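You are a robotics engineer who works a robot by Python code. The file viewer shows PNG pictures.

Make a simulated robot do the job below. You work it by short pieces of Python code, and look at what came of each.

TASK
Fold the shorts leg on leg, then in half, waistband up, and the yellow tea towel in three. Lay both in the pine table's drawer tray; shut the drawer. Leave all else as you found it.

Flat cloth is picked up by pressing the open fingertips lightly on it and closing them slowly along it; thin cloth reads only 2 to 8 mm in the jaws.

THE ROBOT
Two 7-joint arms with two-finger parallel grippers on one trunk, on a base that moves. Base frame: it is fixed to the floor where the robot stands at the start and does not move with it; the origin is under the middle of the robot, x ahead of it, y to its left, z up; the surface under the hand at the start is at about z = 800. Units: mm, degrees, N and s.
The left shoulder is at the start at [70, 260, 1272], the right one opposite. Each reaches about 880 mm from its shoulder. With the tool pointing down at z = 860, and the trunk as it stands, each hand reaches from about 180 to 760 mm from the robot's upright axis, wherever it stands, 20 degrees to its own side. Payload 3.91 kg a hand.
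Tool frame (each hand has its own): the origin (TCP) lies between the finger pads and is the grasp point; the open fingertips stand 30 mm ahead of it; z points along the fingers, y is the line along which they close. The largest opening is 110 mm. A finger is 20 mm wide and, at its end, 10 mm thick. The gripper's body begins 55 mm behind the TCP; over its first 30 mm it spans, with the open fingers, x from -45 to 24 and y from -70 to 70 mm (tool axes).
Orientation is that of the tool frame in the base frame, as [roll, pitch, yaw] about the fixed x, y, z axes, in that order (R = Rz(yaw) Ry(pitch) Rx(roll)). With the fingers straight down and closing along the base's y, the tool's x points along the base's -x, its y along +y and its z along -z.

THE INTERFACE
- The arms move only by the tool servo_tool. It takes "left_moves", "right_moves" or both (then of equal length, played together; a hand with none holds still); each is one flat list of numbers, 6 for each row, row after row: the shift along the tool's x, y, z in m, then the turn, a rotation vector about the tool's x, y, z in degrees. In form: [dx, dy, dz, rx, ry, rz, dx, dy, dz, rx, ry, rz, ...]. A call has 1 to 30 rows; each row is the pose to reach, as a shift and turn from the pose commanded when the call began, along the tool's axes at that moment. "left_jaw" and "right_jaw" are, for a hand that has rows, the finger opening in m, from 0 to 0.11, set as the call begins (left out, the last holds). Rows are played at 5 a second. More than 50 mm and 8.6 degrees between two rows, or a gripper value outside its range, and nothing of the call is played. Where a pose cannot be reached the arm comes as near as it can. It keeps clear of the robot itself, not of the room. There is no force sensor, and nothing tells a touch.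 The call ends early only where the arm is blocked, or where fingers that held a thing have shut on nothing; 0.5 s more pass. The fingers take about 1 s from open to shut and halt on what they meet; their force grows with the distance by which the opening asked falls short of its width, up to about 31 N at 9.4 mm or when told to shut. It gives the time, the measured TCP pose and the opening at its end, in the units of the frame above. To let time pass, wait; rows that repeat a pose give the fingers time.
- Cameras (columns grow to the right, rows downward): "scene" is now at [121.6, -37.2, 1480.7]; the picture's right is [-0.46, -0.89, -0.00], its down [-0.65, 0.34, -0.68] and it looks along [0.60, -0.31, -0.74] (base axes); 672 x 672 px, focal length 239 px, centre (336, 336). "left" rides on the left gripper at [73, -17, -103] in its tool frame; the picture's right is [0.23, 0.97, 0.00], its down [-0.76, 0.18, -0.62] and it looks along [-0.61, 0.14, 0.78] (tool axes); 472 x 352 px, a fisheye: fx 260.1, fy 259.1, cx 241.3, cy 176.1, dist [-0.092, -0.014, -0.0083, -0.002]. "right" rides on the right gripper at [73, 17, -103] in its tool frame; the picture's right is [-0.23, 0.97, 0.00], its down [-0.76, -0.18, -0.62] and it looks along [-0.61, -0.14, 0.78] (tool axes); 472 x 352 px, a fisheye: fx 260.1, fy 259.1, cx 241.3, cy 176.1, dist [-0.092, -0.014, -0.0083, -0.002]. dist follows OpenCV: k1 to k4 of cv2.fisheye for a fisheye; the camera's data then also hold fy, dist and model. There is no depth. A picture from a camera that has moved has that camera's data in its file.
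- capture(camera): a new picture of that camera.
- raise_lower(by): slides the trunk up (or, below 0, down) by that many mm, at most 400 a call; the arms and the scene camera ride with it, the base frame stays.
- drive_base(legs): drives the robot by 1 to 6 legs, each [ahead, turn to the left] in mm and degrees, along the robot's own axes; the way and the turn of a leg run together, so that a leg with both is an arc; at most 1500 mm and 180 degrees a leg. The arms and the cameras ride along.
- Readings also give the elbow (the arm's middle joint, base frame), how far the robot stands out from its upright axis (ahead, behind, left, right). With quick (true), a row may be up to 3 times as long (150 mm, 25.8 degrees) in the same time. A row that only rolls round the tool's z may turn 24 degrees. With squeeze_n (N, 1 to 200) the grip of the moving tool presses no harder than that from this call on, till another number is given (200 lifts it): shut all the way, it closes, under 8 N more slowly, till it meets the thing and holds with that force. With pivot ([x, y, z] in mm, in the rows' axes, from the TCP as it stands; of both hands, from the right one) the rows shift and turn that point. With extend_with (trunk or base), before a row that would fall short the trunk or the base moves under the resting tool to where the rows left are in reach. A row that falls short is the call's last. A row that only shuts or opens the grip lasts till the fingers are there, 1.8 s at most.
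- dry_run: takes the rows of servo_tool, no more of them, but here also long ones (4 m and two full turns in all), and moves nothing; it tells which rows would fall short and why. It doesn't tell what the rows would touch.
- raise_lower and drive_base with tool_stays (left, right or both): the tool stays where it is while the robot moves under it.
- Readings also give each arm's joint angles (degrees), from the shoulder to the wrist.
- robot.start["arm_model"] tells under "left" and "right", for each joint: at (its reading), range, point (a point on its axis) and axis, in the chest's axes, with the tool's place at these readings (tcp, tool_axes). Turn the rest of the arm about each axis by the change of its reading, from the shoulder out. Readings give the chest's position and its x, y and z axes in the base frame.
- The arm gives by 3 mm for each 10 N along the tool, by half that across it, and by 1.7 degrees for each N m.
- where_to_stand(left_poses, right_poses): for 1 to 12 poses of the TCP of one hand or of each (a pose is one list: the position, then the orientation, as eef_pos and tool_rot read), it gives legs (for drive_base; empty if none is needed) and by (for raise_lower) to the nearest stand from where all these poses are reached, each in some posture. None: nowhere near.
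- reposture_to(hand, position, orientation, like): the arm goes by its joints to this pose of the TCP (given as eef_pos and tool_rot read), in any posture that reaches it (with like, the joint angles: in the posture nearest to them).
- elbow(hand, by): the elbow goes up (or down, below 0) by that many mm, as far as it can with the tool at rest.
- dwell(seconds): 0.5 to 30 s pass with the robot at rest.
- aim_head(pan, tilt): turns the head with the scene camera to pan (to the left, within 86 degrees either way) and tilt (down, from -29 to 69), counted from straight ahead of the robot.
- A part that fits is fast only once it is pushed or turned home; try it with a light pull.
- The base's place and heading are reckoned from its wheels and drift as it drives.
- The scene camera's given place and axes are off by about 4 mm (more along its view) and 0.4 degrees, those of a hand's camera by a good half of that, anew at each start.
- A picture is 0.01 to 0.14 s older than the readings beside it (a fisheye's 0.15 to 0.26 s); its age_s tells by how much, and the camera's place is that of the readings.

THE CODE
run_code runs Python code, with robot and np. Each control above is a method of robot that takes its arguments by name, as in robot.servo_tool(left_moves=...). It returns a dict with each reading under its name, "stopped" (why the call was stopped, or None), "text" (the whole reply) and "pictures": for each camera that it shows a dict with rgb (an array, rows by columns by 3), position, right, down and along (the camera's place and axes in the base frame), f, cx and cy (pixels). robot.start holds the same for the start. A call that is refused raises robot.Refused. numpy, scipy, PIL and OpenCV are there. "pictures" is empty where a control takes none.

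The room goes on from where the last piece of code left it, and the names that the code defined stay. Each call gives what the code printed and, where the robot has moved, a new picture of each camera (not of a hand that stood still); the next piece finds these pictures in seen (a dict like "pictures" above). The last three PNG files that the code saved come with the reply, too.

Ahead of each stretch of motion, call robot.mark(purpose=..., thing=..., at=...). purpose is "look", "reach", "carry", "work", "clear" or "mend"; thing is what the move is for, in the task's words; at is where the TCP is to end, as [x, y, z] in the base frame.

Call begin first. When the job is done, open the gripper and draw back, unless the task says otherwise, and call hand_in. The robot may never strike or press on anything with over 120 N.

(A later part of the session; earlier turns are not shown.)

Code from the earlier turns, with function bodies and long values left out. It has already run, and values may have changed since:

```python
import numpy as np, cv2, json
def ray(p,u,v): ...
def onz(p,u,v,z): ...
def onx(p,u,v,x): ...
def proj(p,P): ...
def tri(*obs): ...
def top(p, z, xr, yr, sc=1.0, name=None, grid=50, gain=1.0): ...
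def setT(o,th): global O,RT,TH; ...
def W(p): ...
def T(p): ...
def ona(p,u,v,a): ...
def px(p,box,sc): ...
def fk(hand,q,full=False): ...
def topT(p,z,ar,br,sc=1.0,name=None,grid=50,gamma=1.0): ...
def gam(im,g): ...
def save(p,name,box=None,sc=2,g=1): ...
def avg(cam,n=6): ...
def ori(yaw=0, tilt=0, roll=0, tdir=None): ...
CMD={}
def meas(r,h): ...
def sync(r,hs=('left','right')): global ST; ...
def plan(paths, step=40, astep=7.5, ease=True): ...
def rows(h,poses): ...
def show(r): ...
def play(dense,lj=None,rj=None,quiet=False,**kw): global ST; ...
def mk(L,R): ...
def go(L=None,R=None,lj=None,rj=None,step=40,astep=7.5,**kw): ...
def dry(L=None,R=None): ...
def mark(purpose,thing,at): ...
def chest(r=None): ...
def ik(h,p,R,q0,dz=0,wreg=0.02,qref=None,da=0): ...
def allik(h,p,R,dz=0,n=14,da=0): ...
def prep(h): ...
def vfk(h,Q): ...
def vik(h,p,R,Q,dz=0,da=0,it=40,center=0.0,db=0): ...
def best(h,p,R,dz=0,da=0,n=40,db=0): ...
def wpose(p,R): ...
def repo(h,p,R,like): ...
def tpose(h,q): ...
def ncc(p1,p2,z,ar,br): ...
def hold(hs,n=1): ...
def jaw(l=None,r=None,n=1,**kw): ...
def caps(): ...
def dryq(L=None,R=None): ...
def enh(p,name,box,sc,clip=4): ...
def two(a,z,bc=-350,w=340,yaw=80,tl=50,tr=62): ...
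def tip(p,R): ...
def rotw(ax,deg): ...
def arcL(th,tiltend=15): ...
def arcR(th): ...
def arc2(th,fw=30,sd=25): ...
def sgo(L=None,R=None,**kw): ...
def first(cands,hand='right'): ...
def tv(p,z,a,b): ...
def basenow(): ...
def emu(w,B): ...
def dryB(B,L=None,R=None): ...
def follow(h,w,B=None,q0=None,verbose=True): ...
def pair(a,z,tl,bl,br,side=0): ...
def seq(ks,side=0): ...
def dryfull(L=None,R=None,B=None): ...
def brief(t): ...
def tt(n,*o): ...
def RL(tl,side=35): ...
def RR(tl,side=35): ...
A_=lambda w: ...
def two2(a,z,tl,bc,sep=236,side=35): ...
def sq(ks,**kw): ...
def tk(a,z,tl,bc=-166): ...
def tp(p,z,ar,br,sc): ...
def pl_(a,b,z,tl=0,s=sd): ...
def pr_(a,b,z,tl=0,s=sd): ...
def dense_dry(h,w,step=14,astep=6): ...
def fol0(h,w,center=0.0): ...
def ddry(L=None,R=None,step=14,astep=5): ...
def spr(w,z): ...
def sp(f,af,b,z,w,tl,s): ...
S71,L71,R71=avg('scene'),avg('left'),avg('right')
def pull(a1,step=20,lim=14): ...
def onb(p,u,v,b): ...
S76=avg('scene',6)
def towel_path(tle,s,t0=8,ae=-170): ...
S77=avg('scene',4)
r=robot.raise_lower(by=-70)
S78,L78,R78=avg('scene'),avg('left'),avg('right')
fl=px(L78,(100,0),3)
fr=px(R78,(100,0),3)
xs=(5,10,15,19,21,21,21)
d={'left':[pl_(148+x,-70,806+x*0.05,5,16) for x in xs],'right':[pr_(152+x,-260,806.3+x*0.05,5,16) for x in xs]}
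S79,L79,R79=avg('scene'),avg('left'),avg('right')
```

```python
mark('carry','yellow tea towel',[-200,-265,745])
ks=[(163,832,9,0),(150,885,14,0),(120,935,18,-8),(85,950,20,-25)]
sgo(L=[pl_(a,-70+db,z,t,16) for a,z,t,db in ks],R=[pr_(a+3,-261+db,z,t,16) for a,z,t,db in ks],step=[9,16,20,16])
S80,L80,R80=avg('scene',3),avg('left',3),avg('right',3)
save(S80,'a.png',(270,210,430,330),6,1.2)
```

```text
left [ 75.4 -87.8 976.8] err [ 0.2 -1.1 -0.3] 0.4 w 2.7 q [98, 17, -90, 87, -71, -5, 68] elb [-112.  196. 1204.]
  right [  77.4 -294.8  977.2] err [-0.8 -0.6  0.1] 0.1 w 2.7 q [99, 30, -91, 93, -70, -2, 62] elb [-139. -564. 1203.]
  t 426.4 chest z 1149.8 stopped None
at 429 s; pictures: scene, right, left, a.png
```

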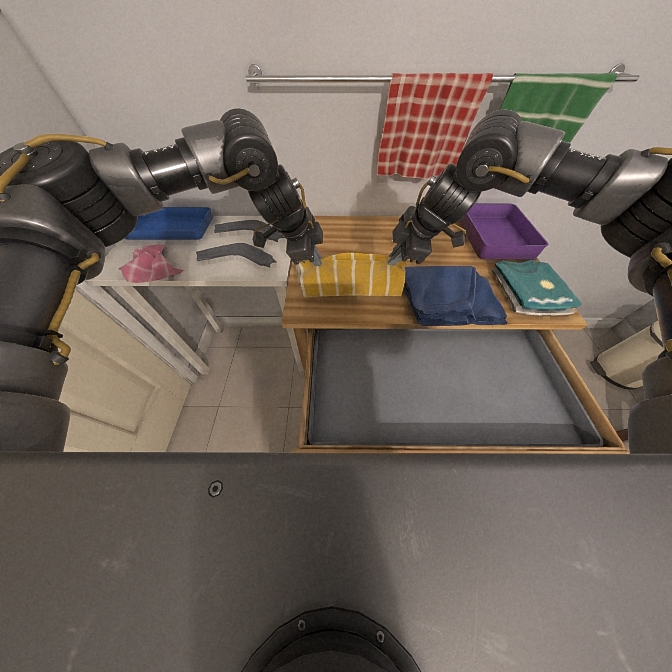

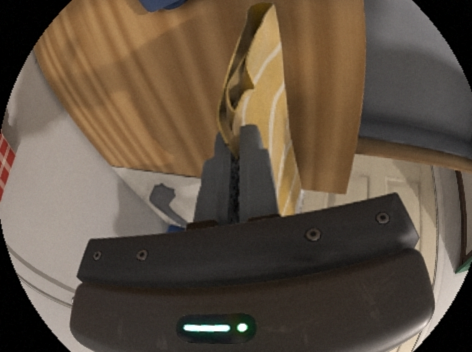

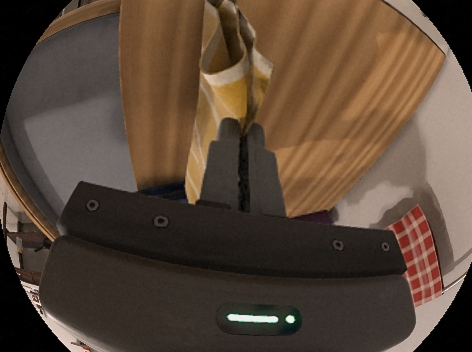

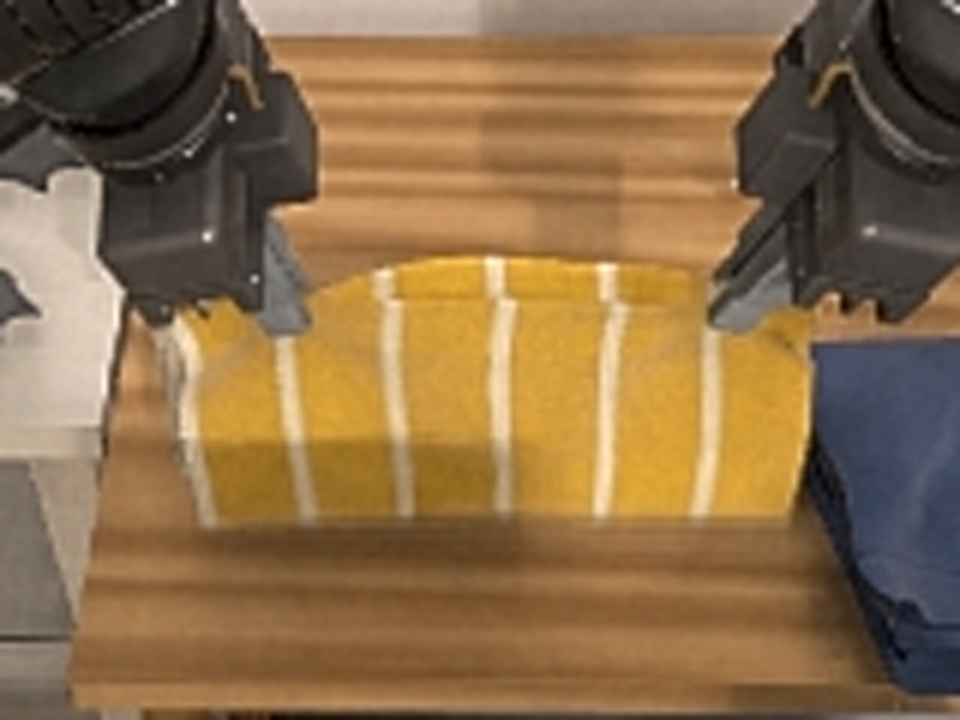

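```python
r=robot.drive_base(legs=[[-115,0]]);print(r['stopped']);r=robot.dwell(seconds=0.5) if False else r;sync(r);show(r);print(basenow())
for h in('left','right'):
    p,Rm=CMD[h];print((p+30*Rm[:,2]).round(1))
def tw(ks,s=16): return dict(L=[pl_(a,-70+db,z,t,s) for a,z,t,db in ks],R=[pr_(a+2,-261+db,z,t,s) for a,z,t,db in ks])
for te in(38,45):
    ks=[(-55,930,20,-80),(-62,860,22,-100),(-66,826,23,-100),(-105,808,26,-100),(-150,770,32,-100),(-188,724,te,-100),(-215,730,te-4,-100),(-225,800,15,-100)]
    w=tw(ks);print(te,ddry(step=25,**w),fol0('left',w['L'],0.1),fol0('right',w['R'],0.1))
```

```text
None
  left [-42.3 -87.2 978. ] err [0. 0. 0.] 0.0 w 2.7 q [98, 17, -90, 87, -71, -5, 68] elb [-228.  197. 1204.]
  right [ -39.6 -294.1  977.8] err [0. 0. 0.] 0.0 w 2.7 q [99, 30, -91, 93, -70, -2, 61] elb [-254. -563. 1203.]
  t 430.6 chest z 1149.9 stopped None
(np.float64(-667.6877473976731), np.float64(-144.83242722201803), np.float64(-0.12115600402578508), 1149.9)
[-32.4 -95.5 950.9]
[ -29.7 -285.8  950.7]
38 ('every row is in reach', 22) ('min elbow z 1005 margin 12 err 0', [89, 6, -105, 115, -65, -26, 103]) ('min elbow z 998 margin 13 err 0', [79, 50, -93, 130, -65, -23, 71])
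45 ('every row is in reach', 24) ('min elbow z 925 margin 1 err 0', [89, 6, -105, 115, -65, -26, 103]) ('min elbow z 973 margin 12 err 0', [80, 50, -94, 130, -65, -23, 71])
at 432 s; pictures: scene, right, left
```

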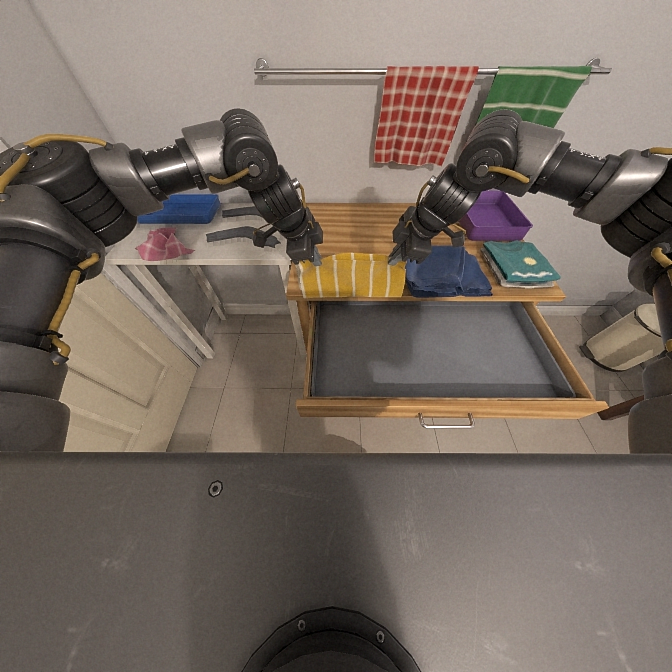

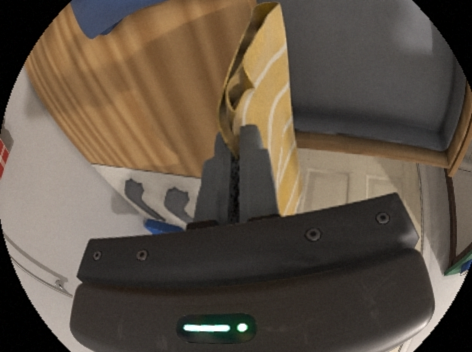

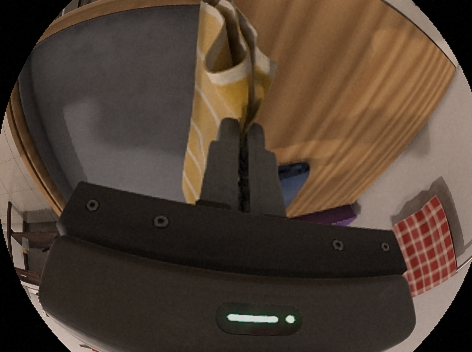

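```python
ks=[(-52,930,20,-78),(-56,865,22,-100),(-57,828,23,-100),(-95,810,26,-100),(-140,772,33,-100),(-176,724,42,-100)]
w=tw(ks);t=ddry(step=25,**w);print(t);assert t[0].startswith('every')
go(step=[20,20,12,12,15,14],**w)
S81,L81,R81=avg('scene'),avg('left'),avg('right')
save(L81,'l.png',(100,0,400,240),3,1.5);save(R81,'r.png',(100,0,400,240),3,1.5);topT(S81,704,(-330,60),(-480,-40),2.0,'t.png',50,1.3);
```

```text
('every row is in reach', 16)
  left [-194.3 -162.1  744.8] err [ 1.  -0.3 -0.6] 0.3 w 2.7 q [72, 6, -112, 108, -52, -66, 80] elb [-237.  128. 1025.]
  right [-192.4 -369.5  744.6] err [ 0.9 -0.3 -0.8] 0.1 w 2.7 q [54, 55, -99, 123, -5, -51, 10] elb [-399. -694. 1004.]
  t 438.9 chest z 1150.0 stopped None
at 439 s; pictures: scene, right, left, l.png, r.png, t.png
```

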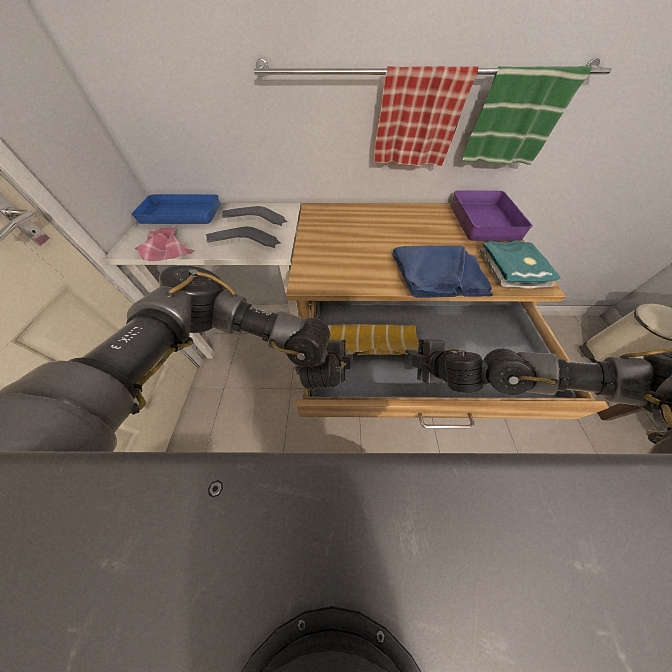

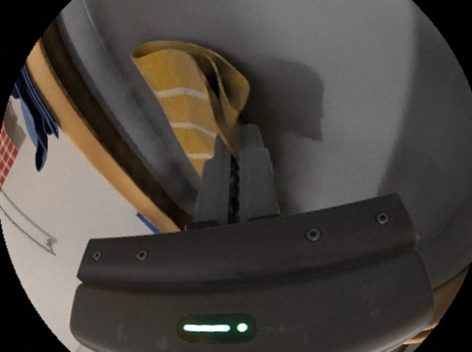

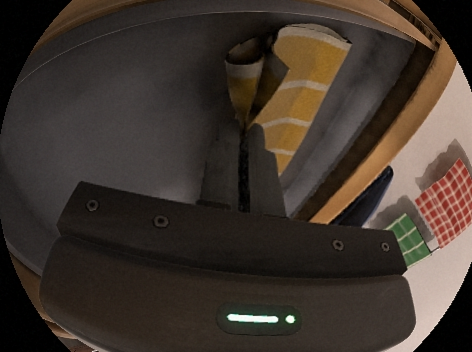

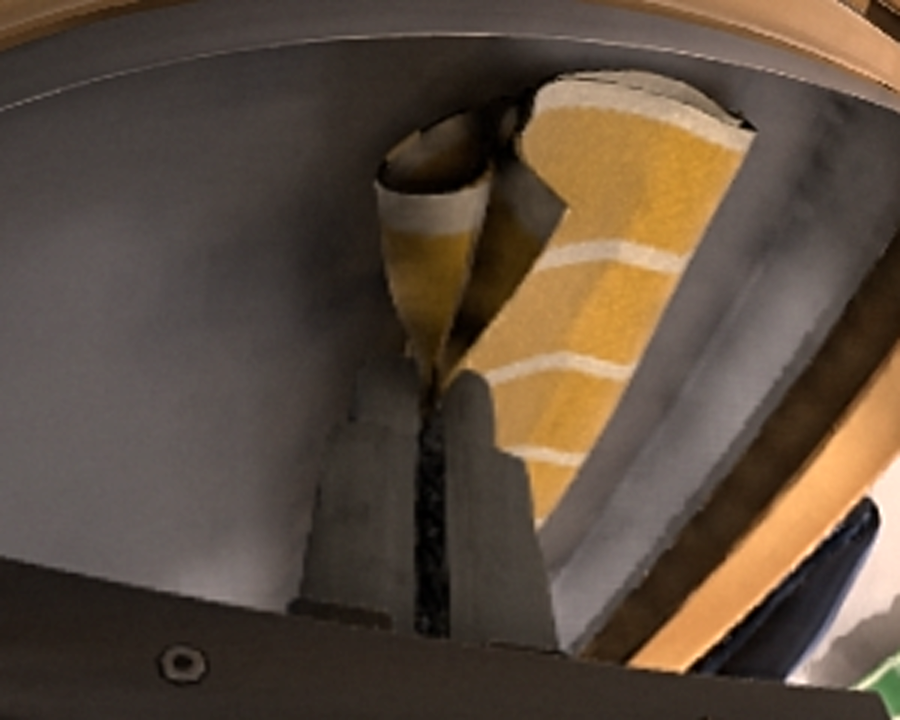

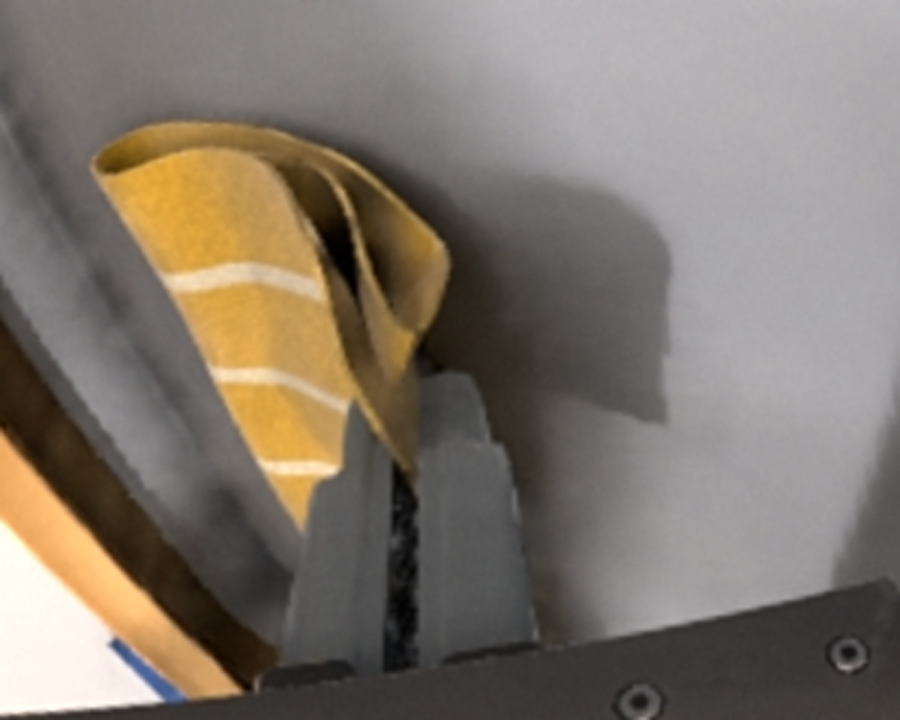

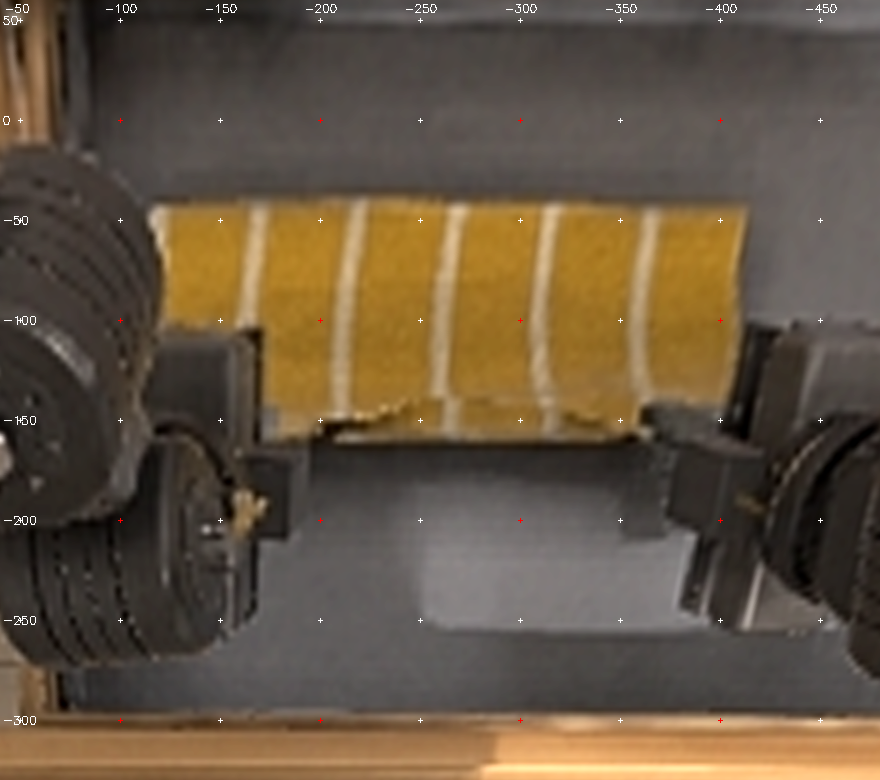

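```python
go(step=8,quiet=True,**tw([(-185,718,43,-100)]))
mark('clear','yellow tea towel',[-215,-265,815])
jaw(l=24,r=24,quiet=True)
w=tw([(-210,721,30,-100),(-218,745,18,-100),(-200,790,8,-100)]);t=ddry(step=[10,14,20],**w);print(t);assert t[0].startswith('every')
go(step=[10,14,20],astep=5,**w)
S82,L82,R82=avg('scene'),avg('left'),avg('right')
save(L82,'l.png',(100,0,440,240),3,1.6);save(R82,'r.png',(60,0,400,240),3,1.6);topT(S82,704,(-330,60),(-480,-40),2.0,'t.png',50,1.3);
```

```text
('every row is in reach', 9)
  left [-203.5 -161.8  818.1] err [ 0.5 -0.  -0.5] 0.2 w 23.9 q [82, 9, -95, 104, -70, -18, 91] elb [-221.  143. 1095.]
  right [-201.3 -370.1  818.5] err [ 0.7 -0.8 -0.1] 0.3 w 23.9 q [84, 47, -100, 119, -62, -12, 67] elb [-316. -659. 1117.]
  t 443.7 chest z 1149.3 stopped None
at 444 s; pictures: scene, right, left, l.png, r.png, t.png
```

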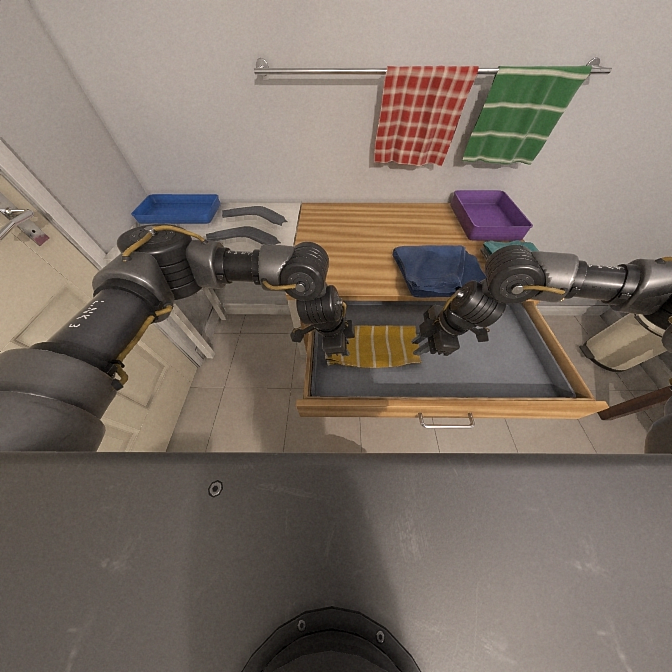

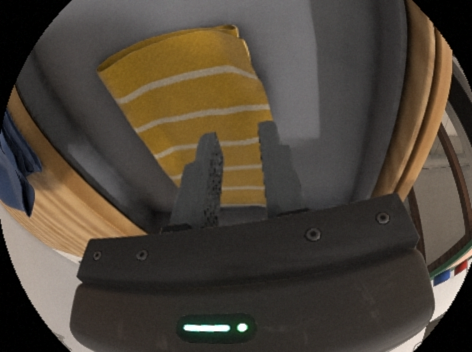

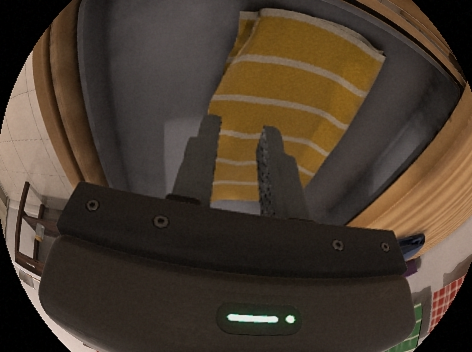

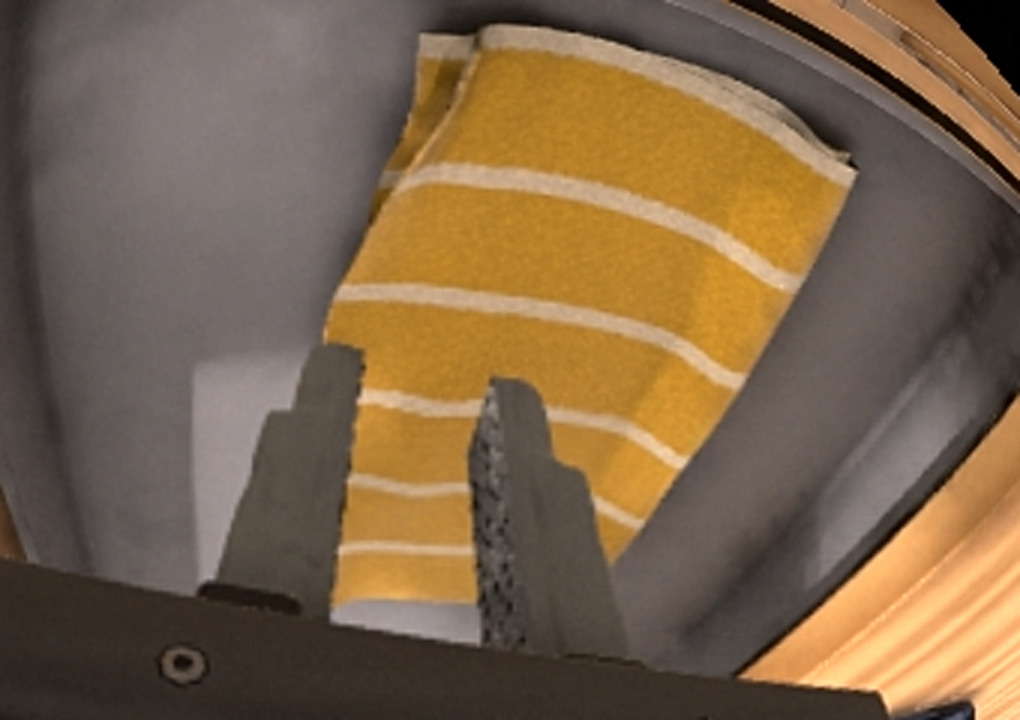

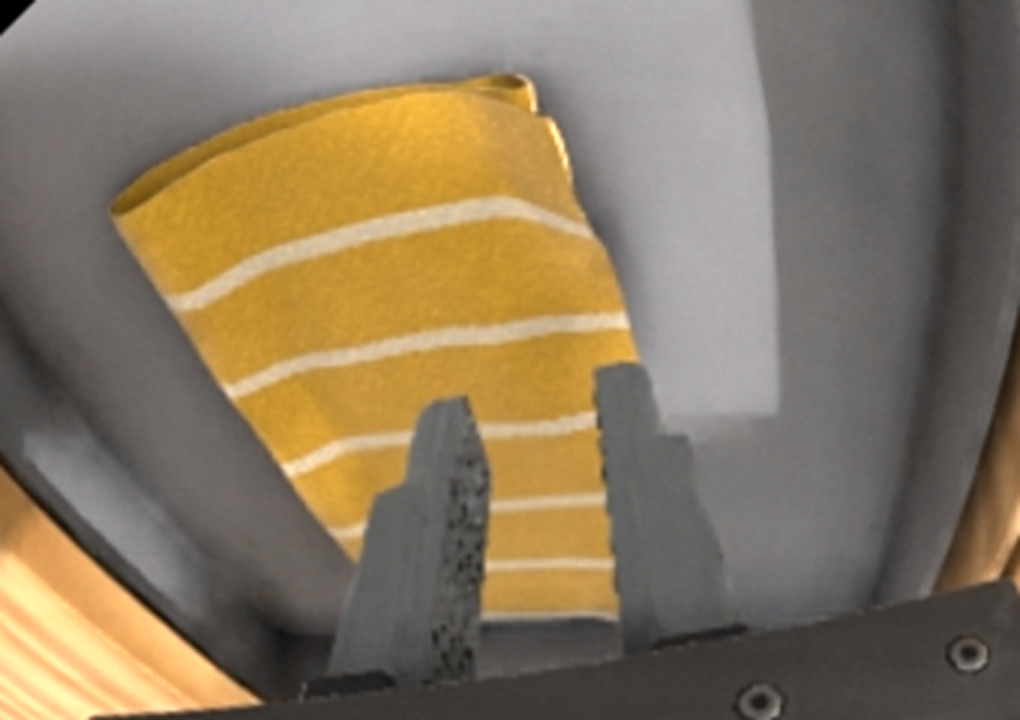

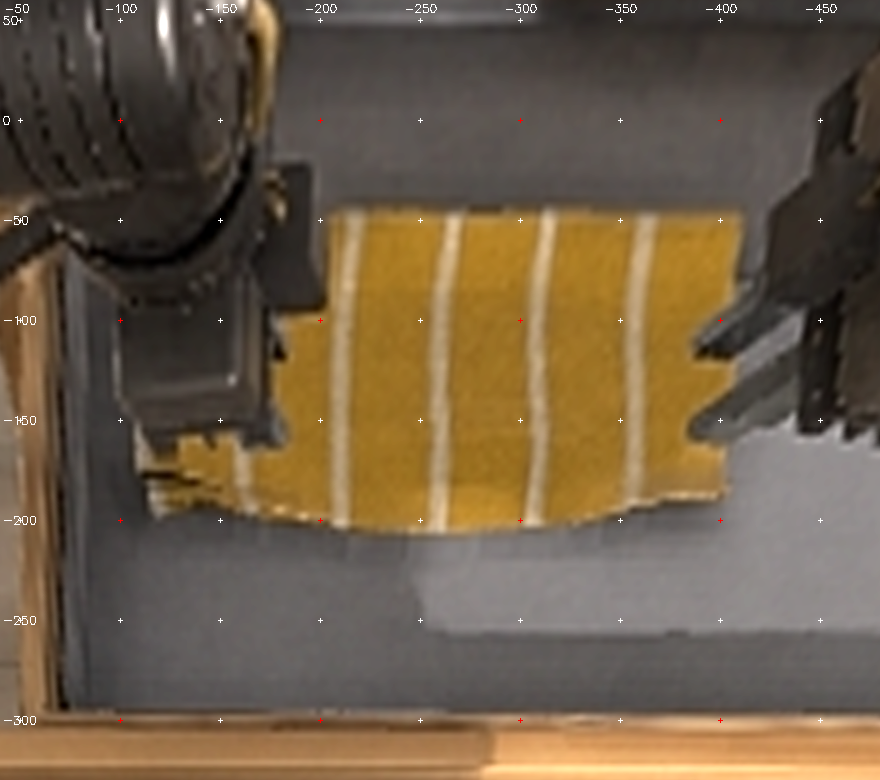

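```python
print('dark leg foot',T(onz(S77,596,430,0)).round(),T(onz(S76,596,430,0)).round(),'bin',T(onz(S76,585,365,0)).round())
save(S76,'a.png',(520,280,672,460),5,1.4)
save(L71,'l.png',(0,60,240,300),4,1.3)
save(R71,'r.png',(330,0,472,260),4,1.3)
```

```text
dark leg foot [ -140. -1621.     0.] [ -140. -1619.     0.] bin [  275. -1803.     0.]
at 444 s; pictures: a.png, l.png, r.png
```

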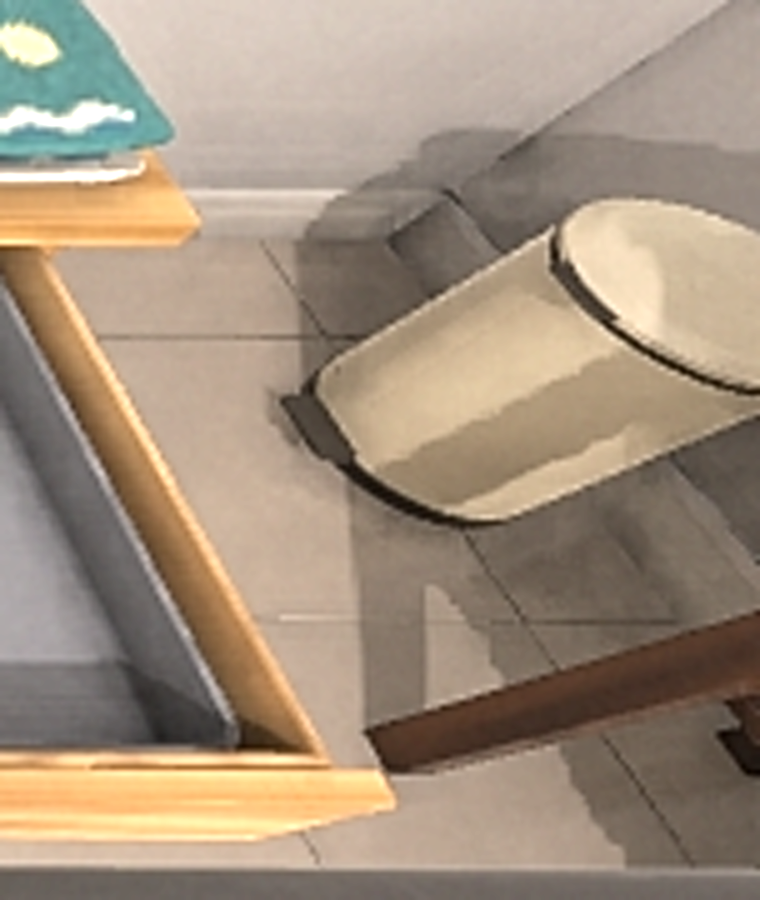

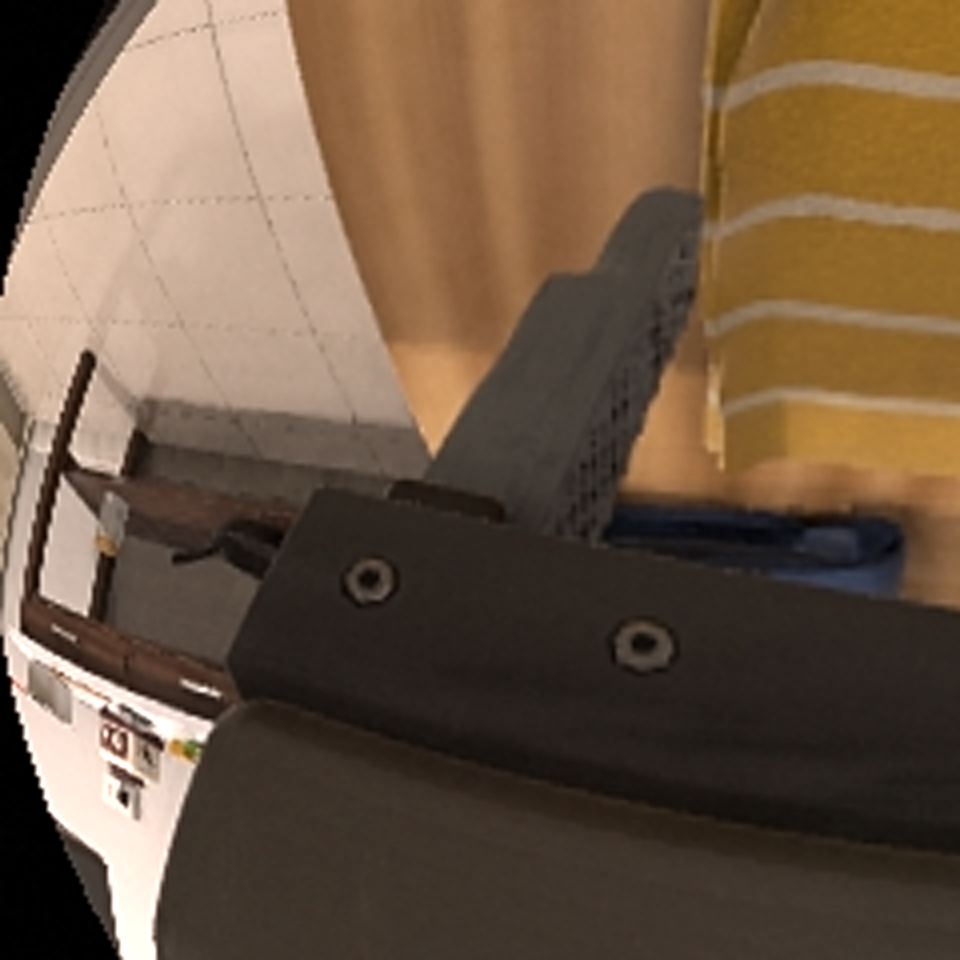

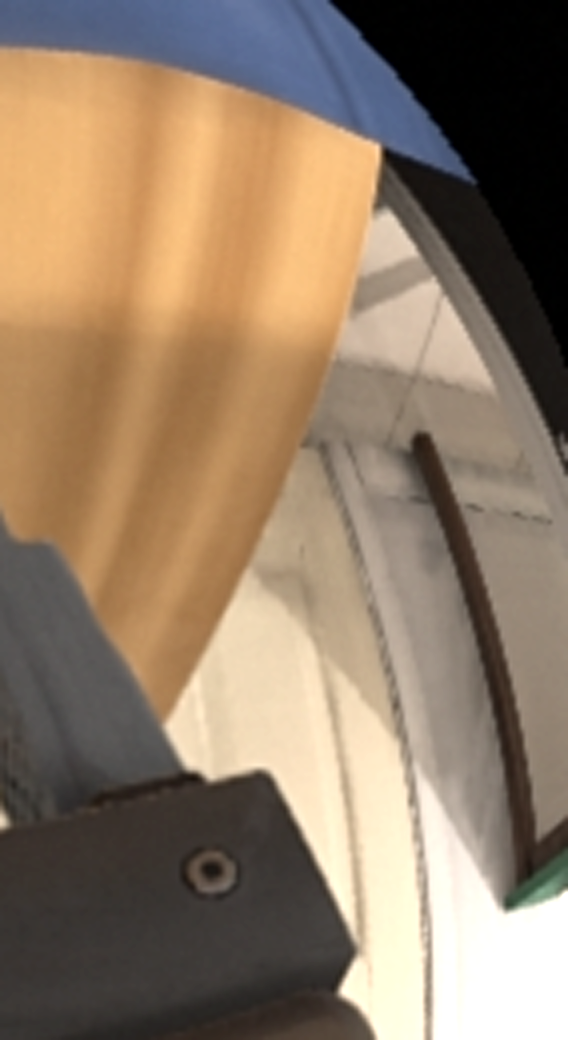

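```python
mark('reach','shorts',[20,-470,815])
sgo(L=[pl_(-170,-110,880,15,22)],R=[pr_(-170,-300,880,15,28)],step=30,quiet=True)
a,b,h,z=basenow();d=np.array([-672-a,-510-b]);th=np.degrees(np.arctan2(d[1],d[0]))
r=robot.drive_base(legs=[[0,float(th-h)],[float(np.linalg.norm(d)),0],[0,float(-th)]]);print(r['stopped']);sync(r);show(r);print(basenow())
S83,L83,R83=avg('scene',8),avg('left'),avg('right')
topT(S83,801,(-120,320),(-900,20),1.1,'t.png',50,1.3);save(L83,'l.png',None,2,1.5);save(R83,'r.png',None,2,1.5)
```

```text
None
  left [-193.8 -475.4  906.1] err [0. 0. 0.] 0.0 w 23.9 q [89, 22, -88, 117, -70, -16, 88] elb [-245. -143. 1143.]
  right [-196.5 -691.2  904.7] err [0. 0. 0.] 0.0 w 23.9 q [89, 47, -92, 122, -56, -8, 69] elb [ -343. -1034.  1143.]
  t 455.4 chest z 1151.0 stopped None
(np.float64(-682.9364306670569), np.float64(-511.3713441988515), np.float64(-1.3211560040257844), 1151.0)
at 455 s; pictures: scene, right, left, t.png, l.png, r.png
```

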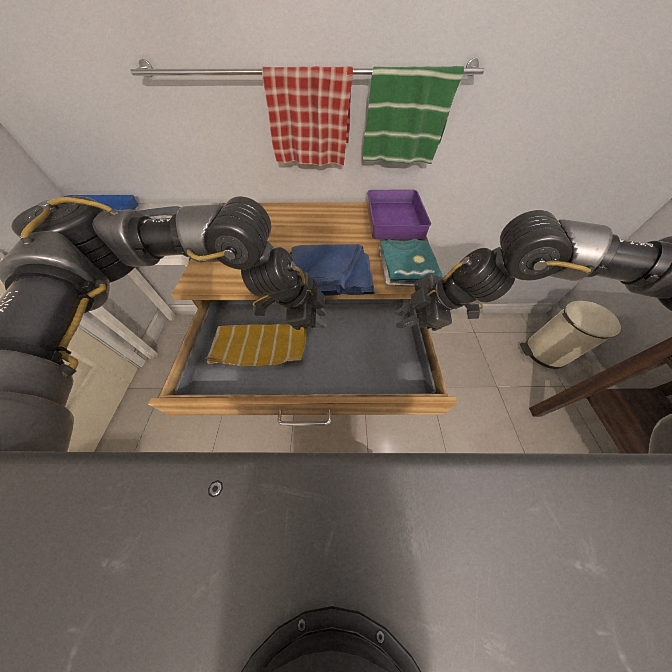

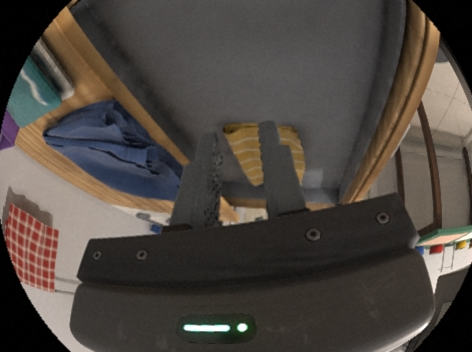

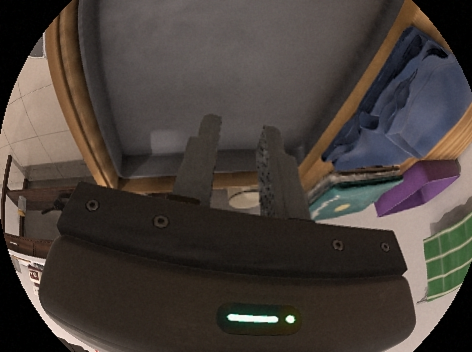

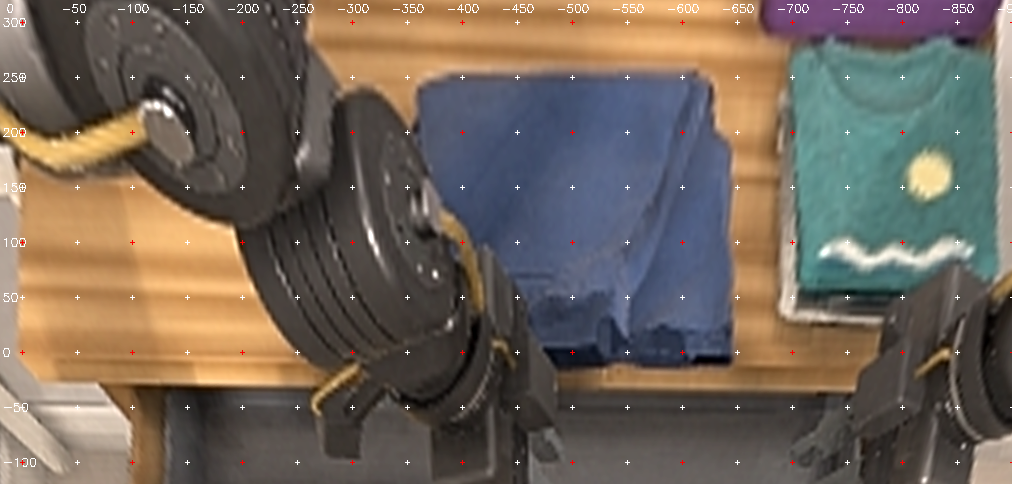

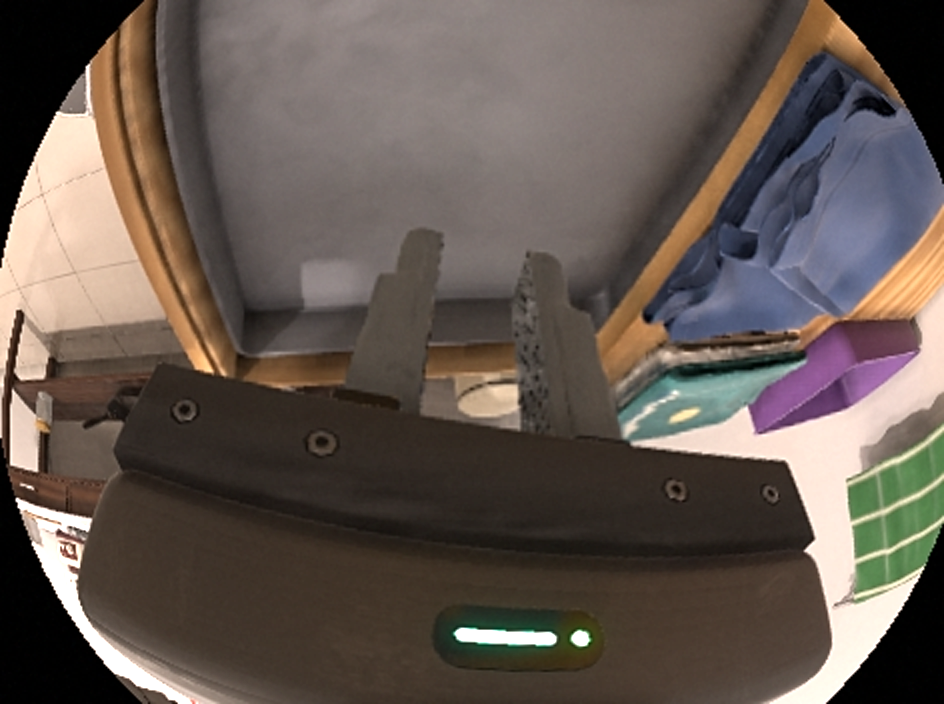

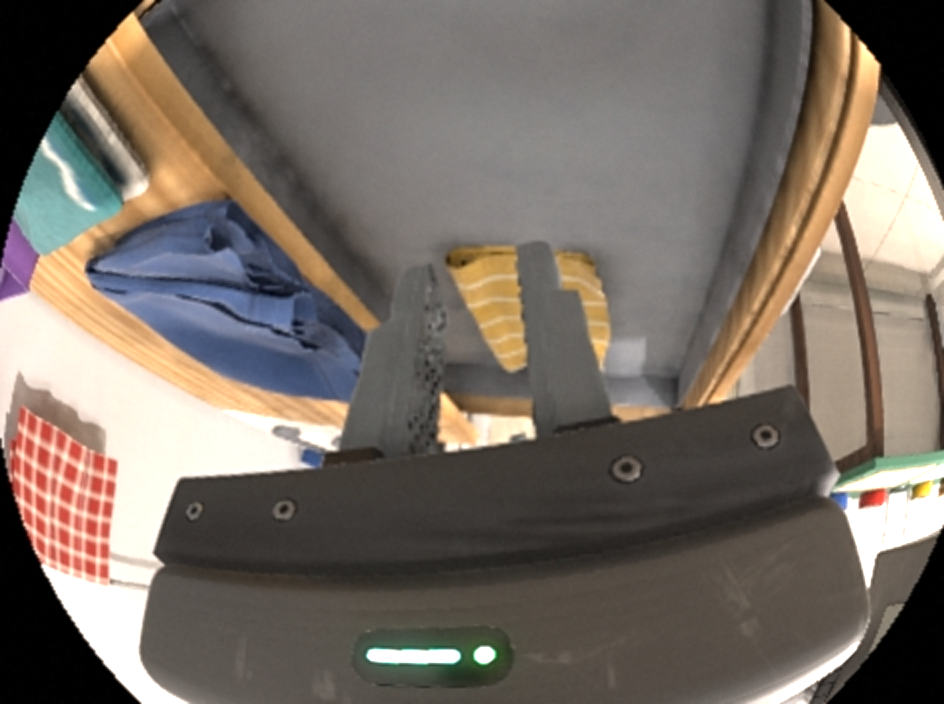

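```python
wl=[pl_(-110,-430,860,45,20),pl_(-48,-400,818,72,15)];wr=[pr_(-110,-630,860,45,33),pr_(-48,-585,818,72,35)]
fl_=[pl_(40,-418,828,72,15),pl_(20,-418,900,60,15),pl_(-50,-460,990,45,15),pl_(-55,-498,890,40,15),pl_(-200,-498,728,42,15)]
fr_=[pr_(40,-532,828,72,35),pr_(20,-532,900,60,35),pr_(-50,-574,990,45,35),pr_(-55,-612,890,40,35),pr_(-200,-612,728,42,35)]
print(dryq(L=wl+fl_,R=wr+fr_),fol0('left',wl+fl_,0.1),fol0('right',wr+fr_,0.1))
t=ddry(wl,wr,25,7);print(t,fol0('left',wl,0.1),fol0('right',wr,0.1));assert t[0].startswith('every')
go(L=wl,R=wr,lj=56,rj=56,step=25,astep=7)
S84,L84,R84=avg('scene',8),avg('left',8),avg('right',8)
save(L84,'l.png',None,2.2,1.6);save(R84,'r.png',None,2.2,1.6);save(S84,'a.png',(270,230,400,330),7,1.5)
```

```text
every row is in reach ('min elbow z 960 margin 9 err 0', [67, 15, -105, 114, -57, -71, 76]) ('min elbow z 922 margin 22 err 0', [37, 44, -75, 117, -13, -37, 2])
('every row is in reach', 9) ('min elbow z 968 margin 17 err 0', [58, 33, -107, 107, 46, -53, -31]) ('min elbow z 941 margin 22 err 0', [49, 36, -85, 101, 15, -26, -22])
  left [ -76.1 -391.5  826.5] err [-0.6  0.8 -0.5] 0.1 w 55.9 q [57, 34, -105, 107, 46, -53, -32] elb [-332.  -72.  963.]
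  right [ -71.8 -602.5  825.8] err [-0.4 -0.3  0.2] 0.2 w 55.9 q [54, 36, -92, 101, 18, -27, -19] elb [-359. -973.  958.]
  t 457.8 chest z 1150.6 stopped None
at 458 s; pictures: scene, right, left, l.png, r.png, a.png
```

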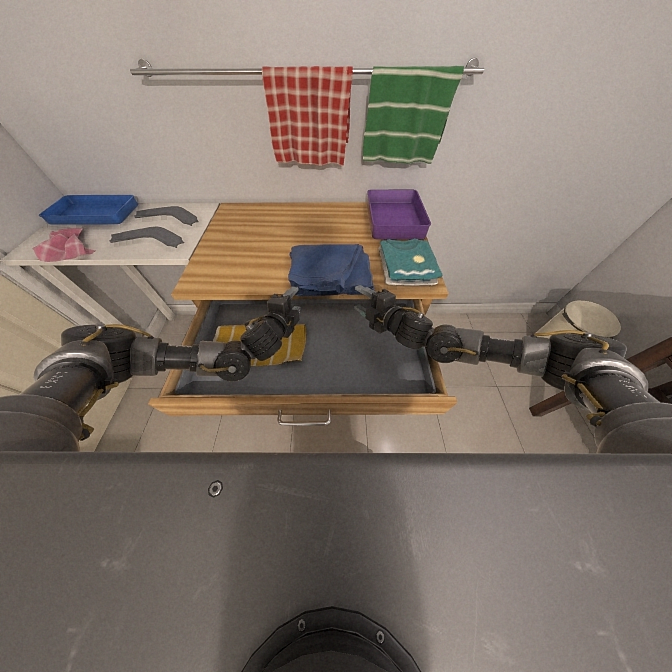

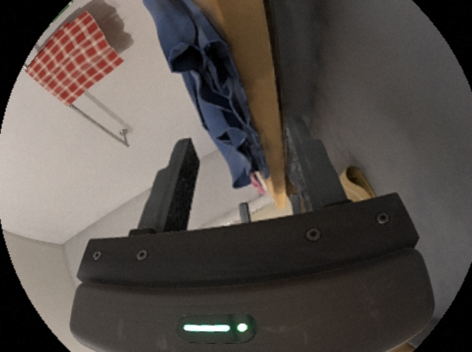

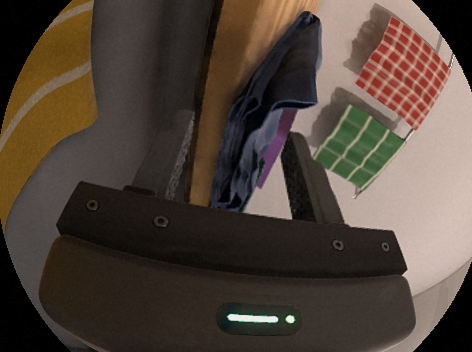

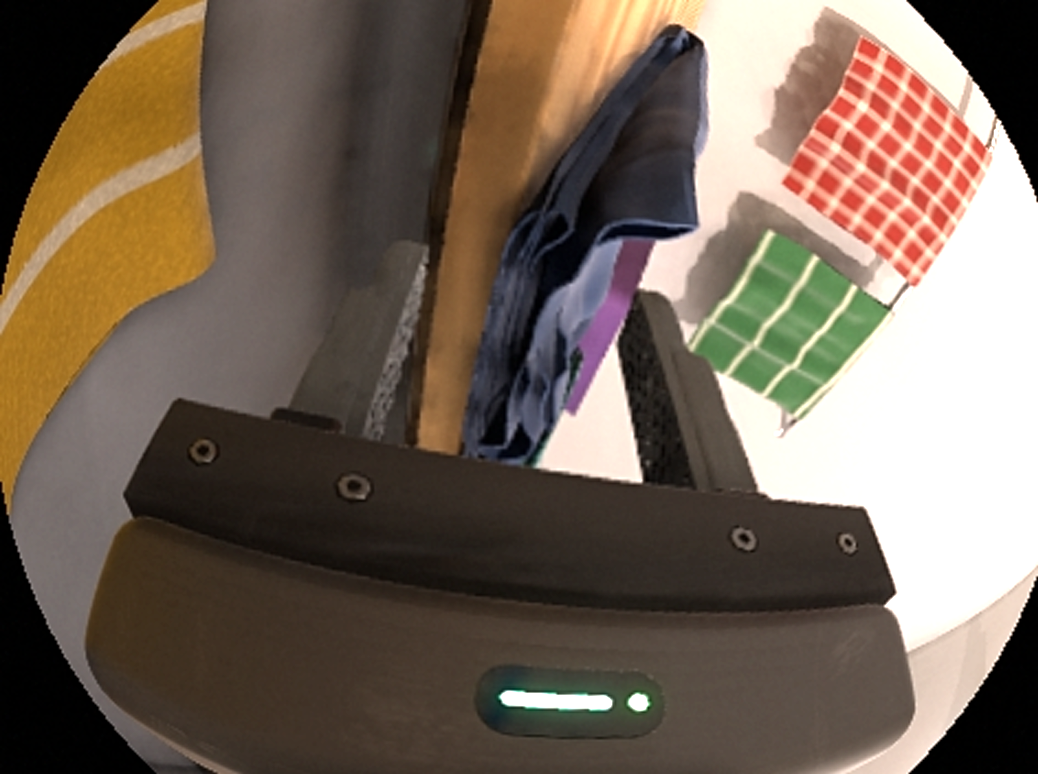

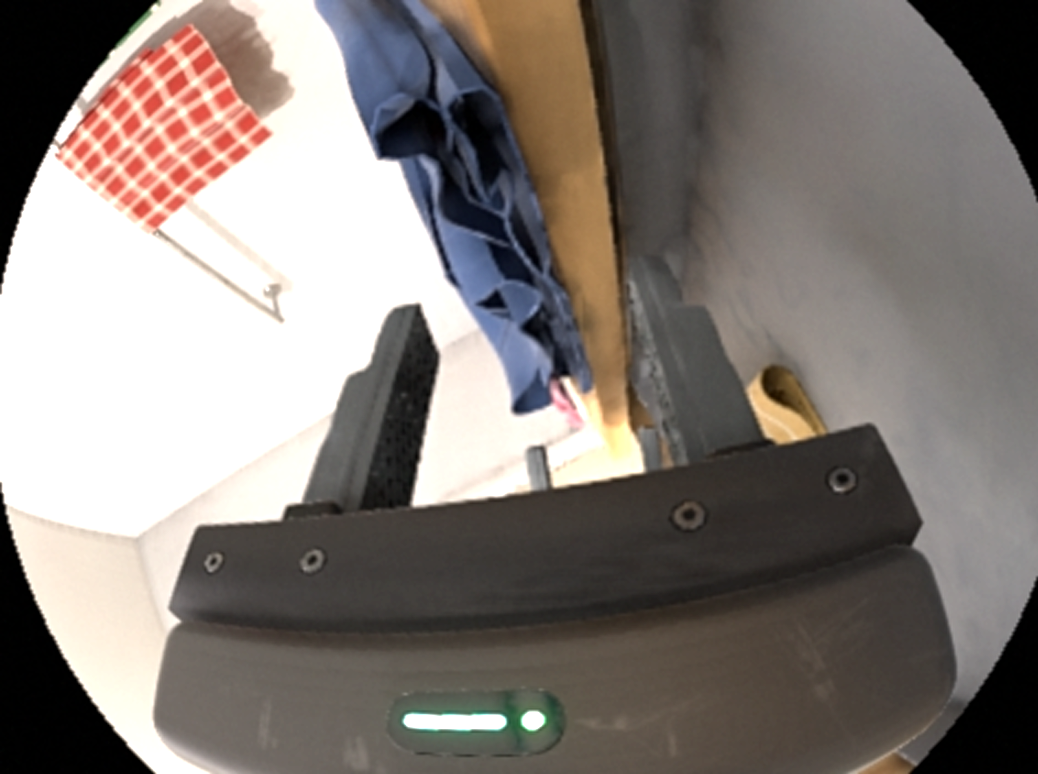

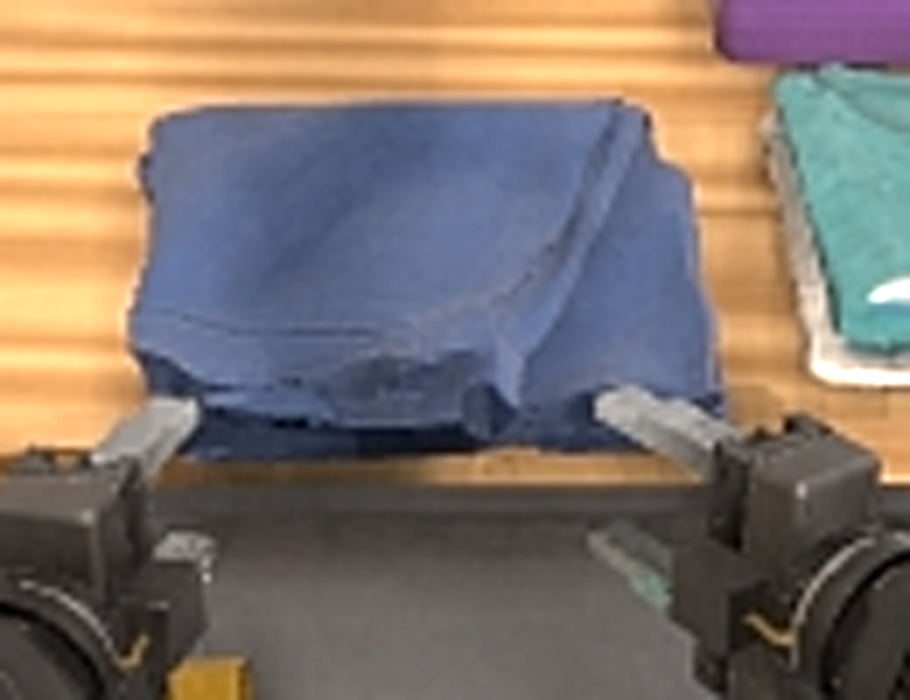

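```python
save(L84,'l.png',(190,0,330,220),4.5,1.8);save(R84,'r.png',(150,0,300,210),4.5,1.8)
fl=px(L84,(0,0),2.2);fr=px(R84,(0,0),2.2);fs=px(S84,(270,230),7)
print(T(L84['position']).round(),T(R84['position']).round())
tt('waist L corner',fl(693,228),fr(515,413))
tt('waist L corner s',fl(693,228),fs(133,350))
tt('hem R top',fr(378,158),fl(475,458))
tt('hem R top s',fr(378,158),fs(722,385))
tt('hem L bottom',fl(508,240),fr(590,388))
tt('hem R bottom',fr(497,92),fs(725,448))
# table edge: top line from the earlier, higher pictures
fl3=px(L83,(0,0),2);fr3=px(R83,(0,0),2)
for uv in[(800,60),(745,160),(690,240),(625,340)]: print('L83',T(onz(*fl3(*uv),801)).round())
for uv in[(110,45),(165,120),(225,198),(290,270),(365,338)]: print('R83',T(onz(*fr3(*uv),801)).round())
```

```text
[-157. -294.  835.] [-116. -721.  824.]
waist L corner [  -9.3 -380.7  852.8] [1.9, 1.9]
waist L corner s [  -3.1 -381.7  853. ] [2.6, 2.6]
hem R top [  12.4 -600.6  821.5] [17.2, 17.2]
hem R top s [ -16.1 -633.   838. ] [4.5, 4.5]
hem L bottom [ -24.4 -401.8  804.4] [2.7, 2.7]
hem R bottom [ -22.3 -638.9  807.1] [3.1, 3.1]
L83 [ -31. -408.  801.]
L83 [ -28. -486.  801.]
L83 [ -27. -558.  801.]
L83 [ -17. -683.  801.]
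R83 [ -15. -790.  801.]
R83 [ -15. -713.  801.]
R83 [  -9. -638.  801.]
R83 [  -6. -550.  801.]
R83 [ -13. -431.  801.]
at 458 s; pictures: l.png, r.png
```

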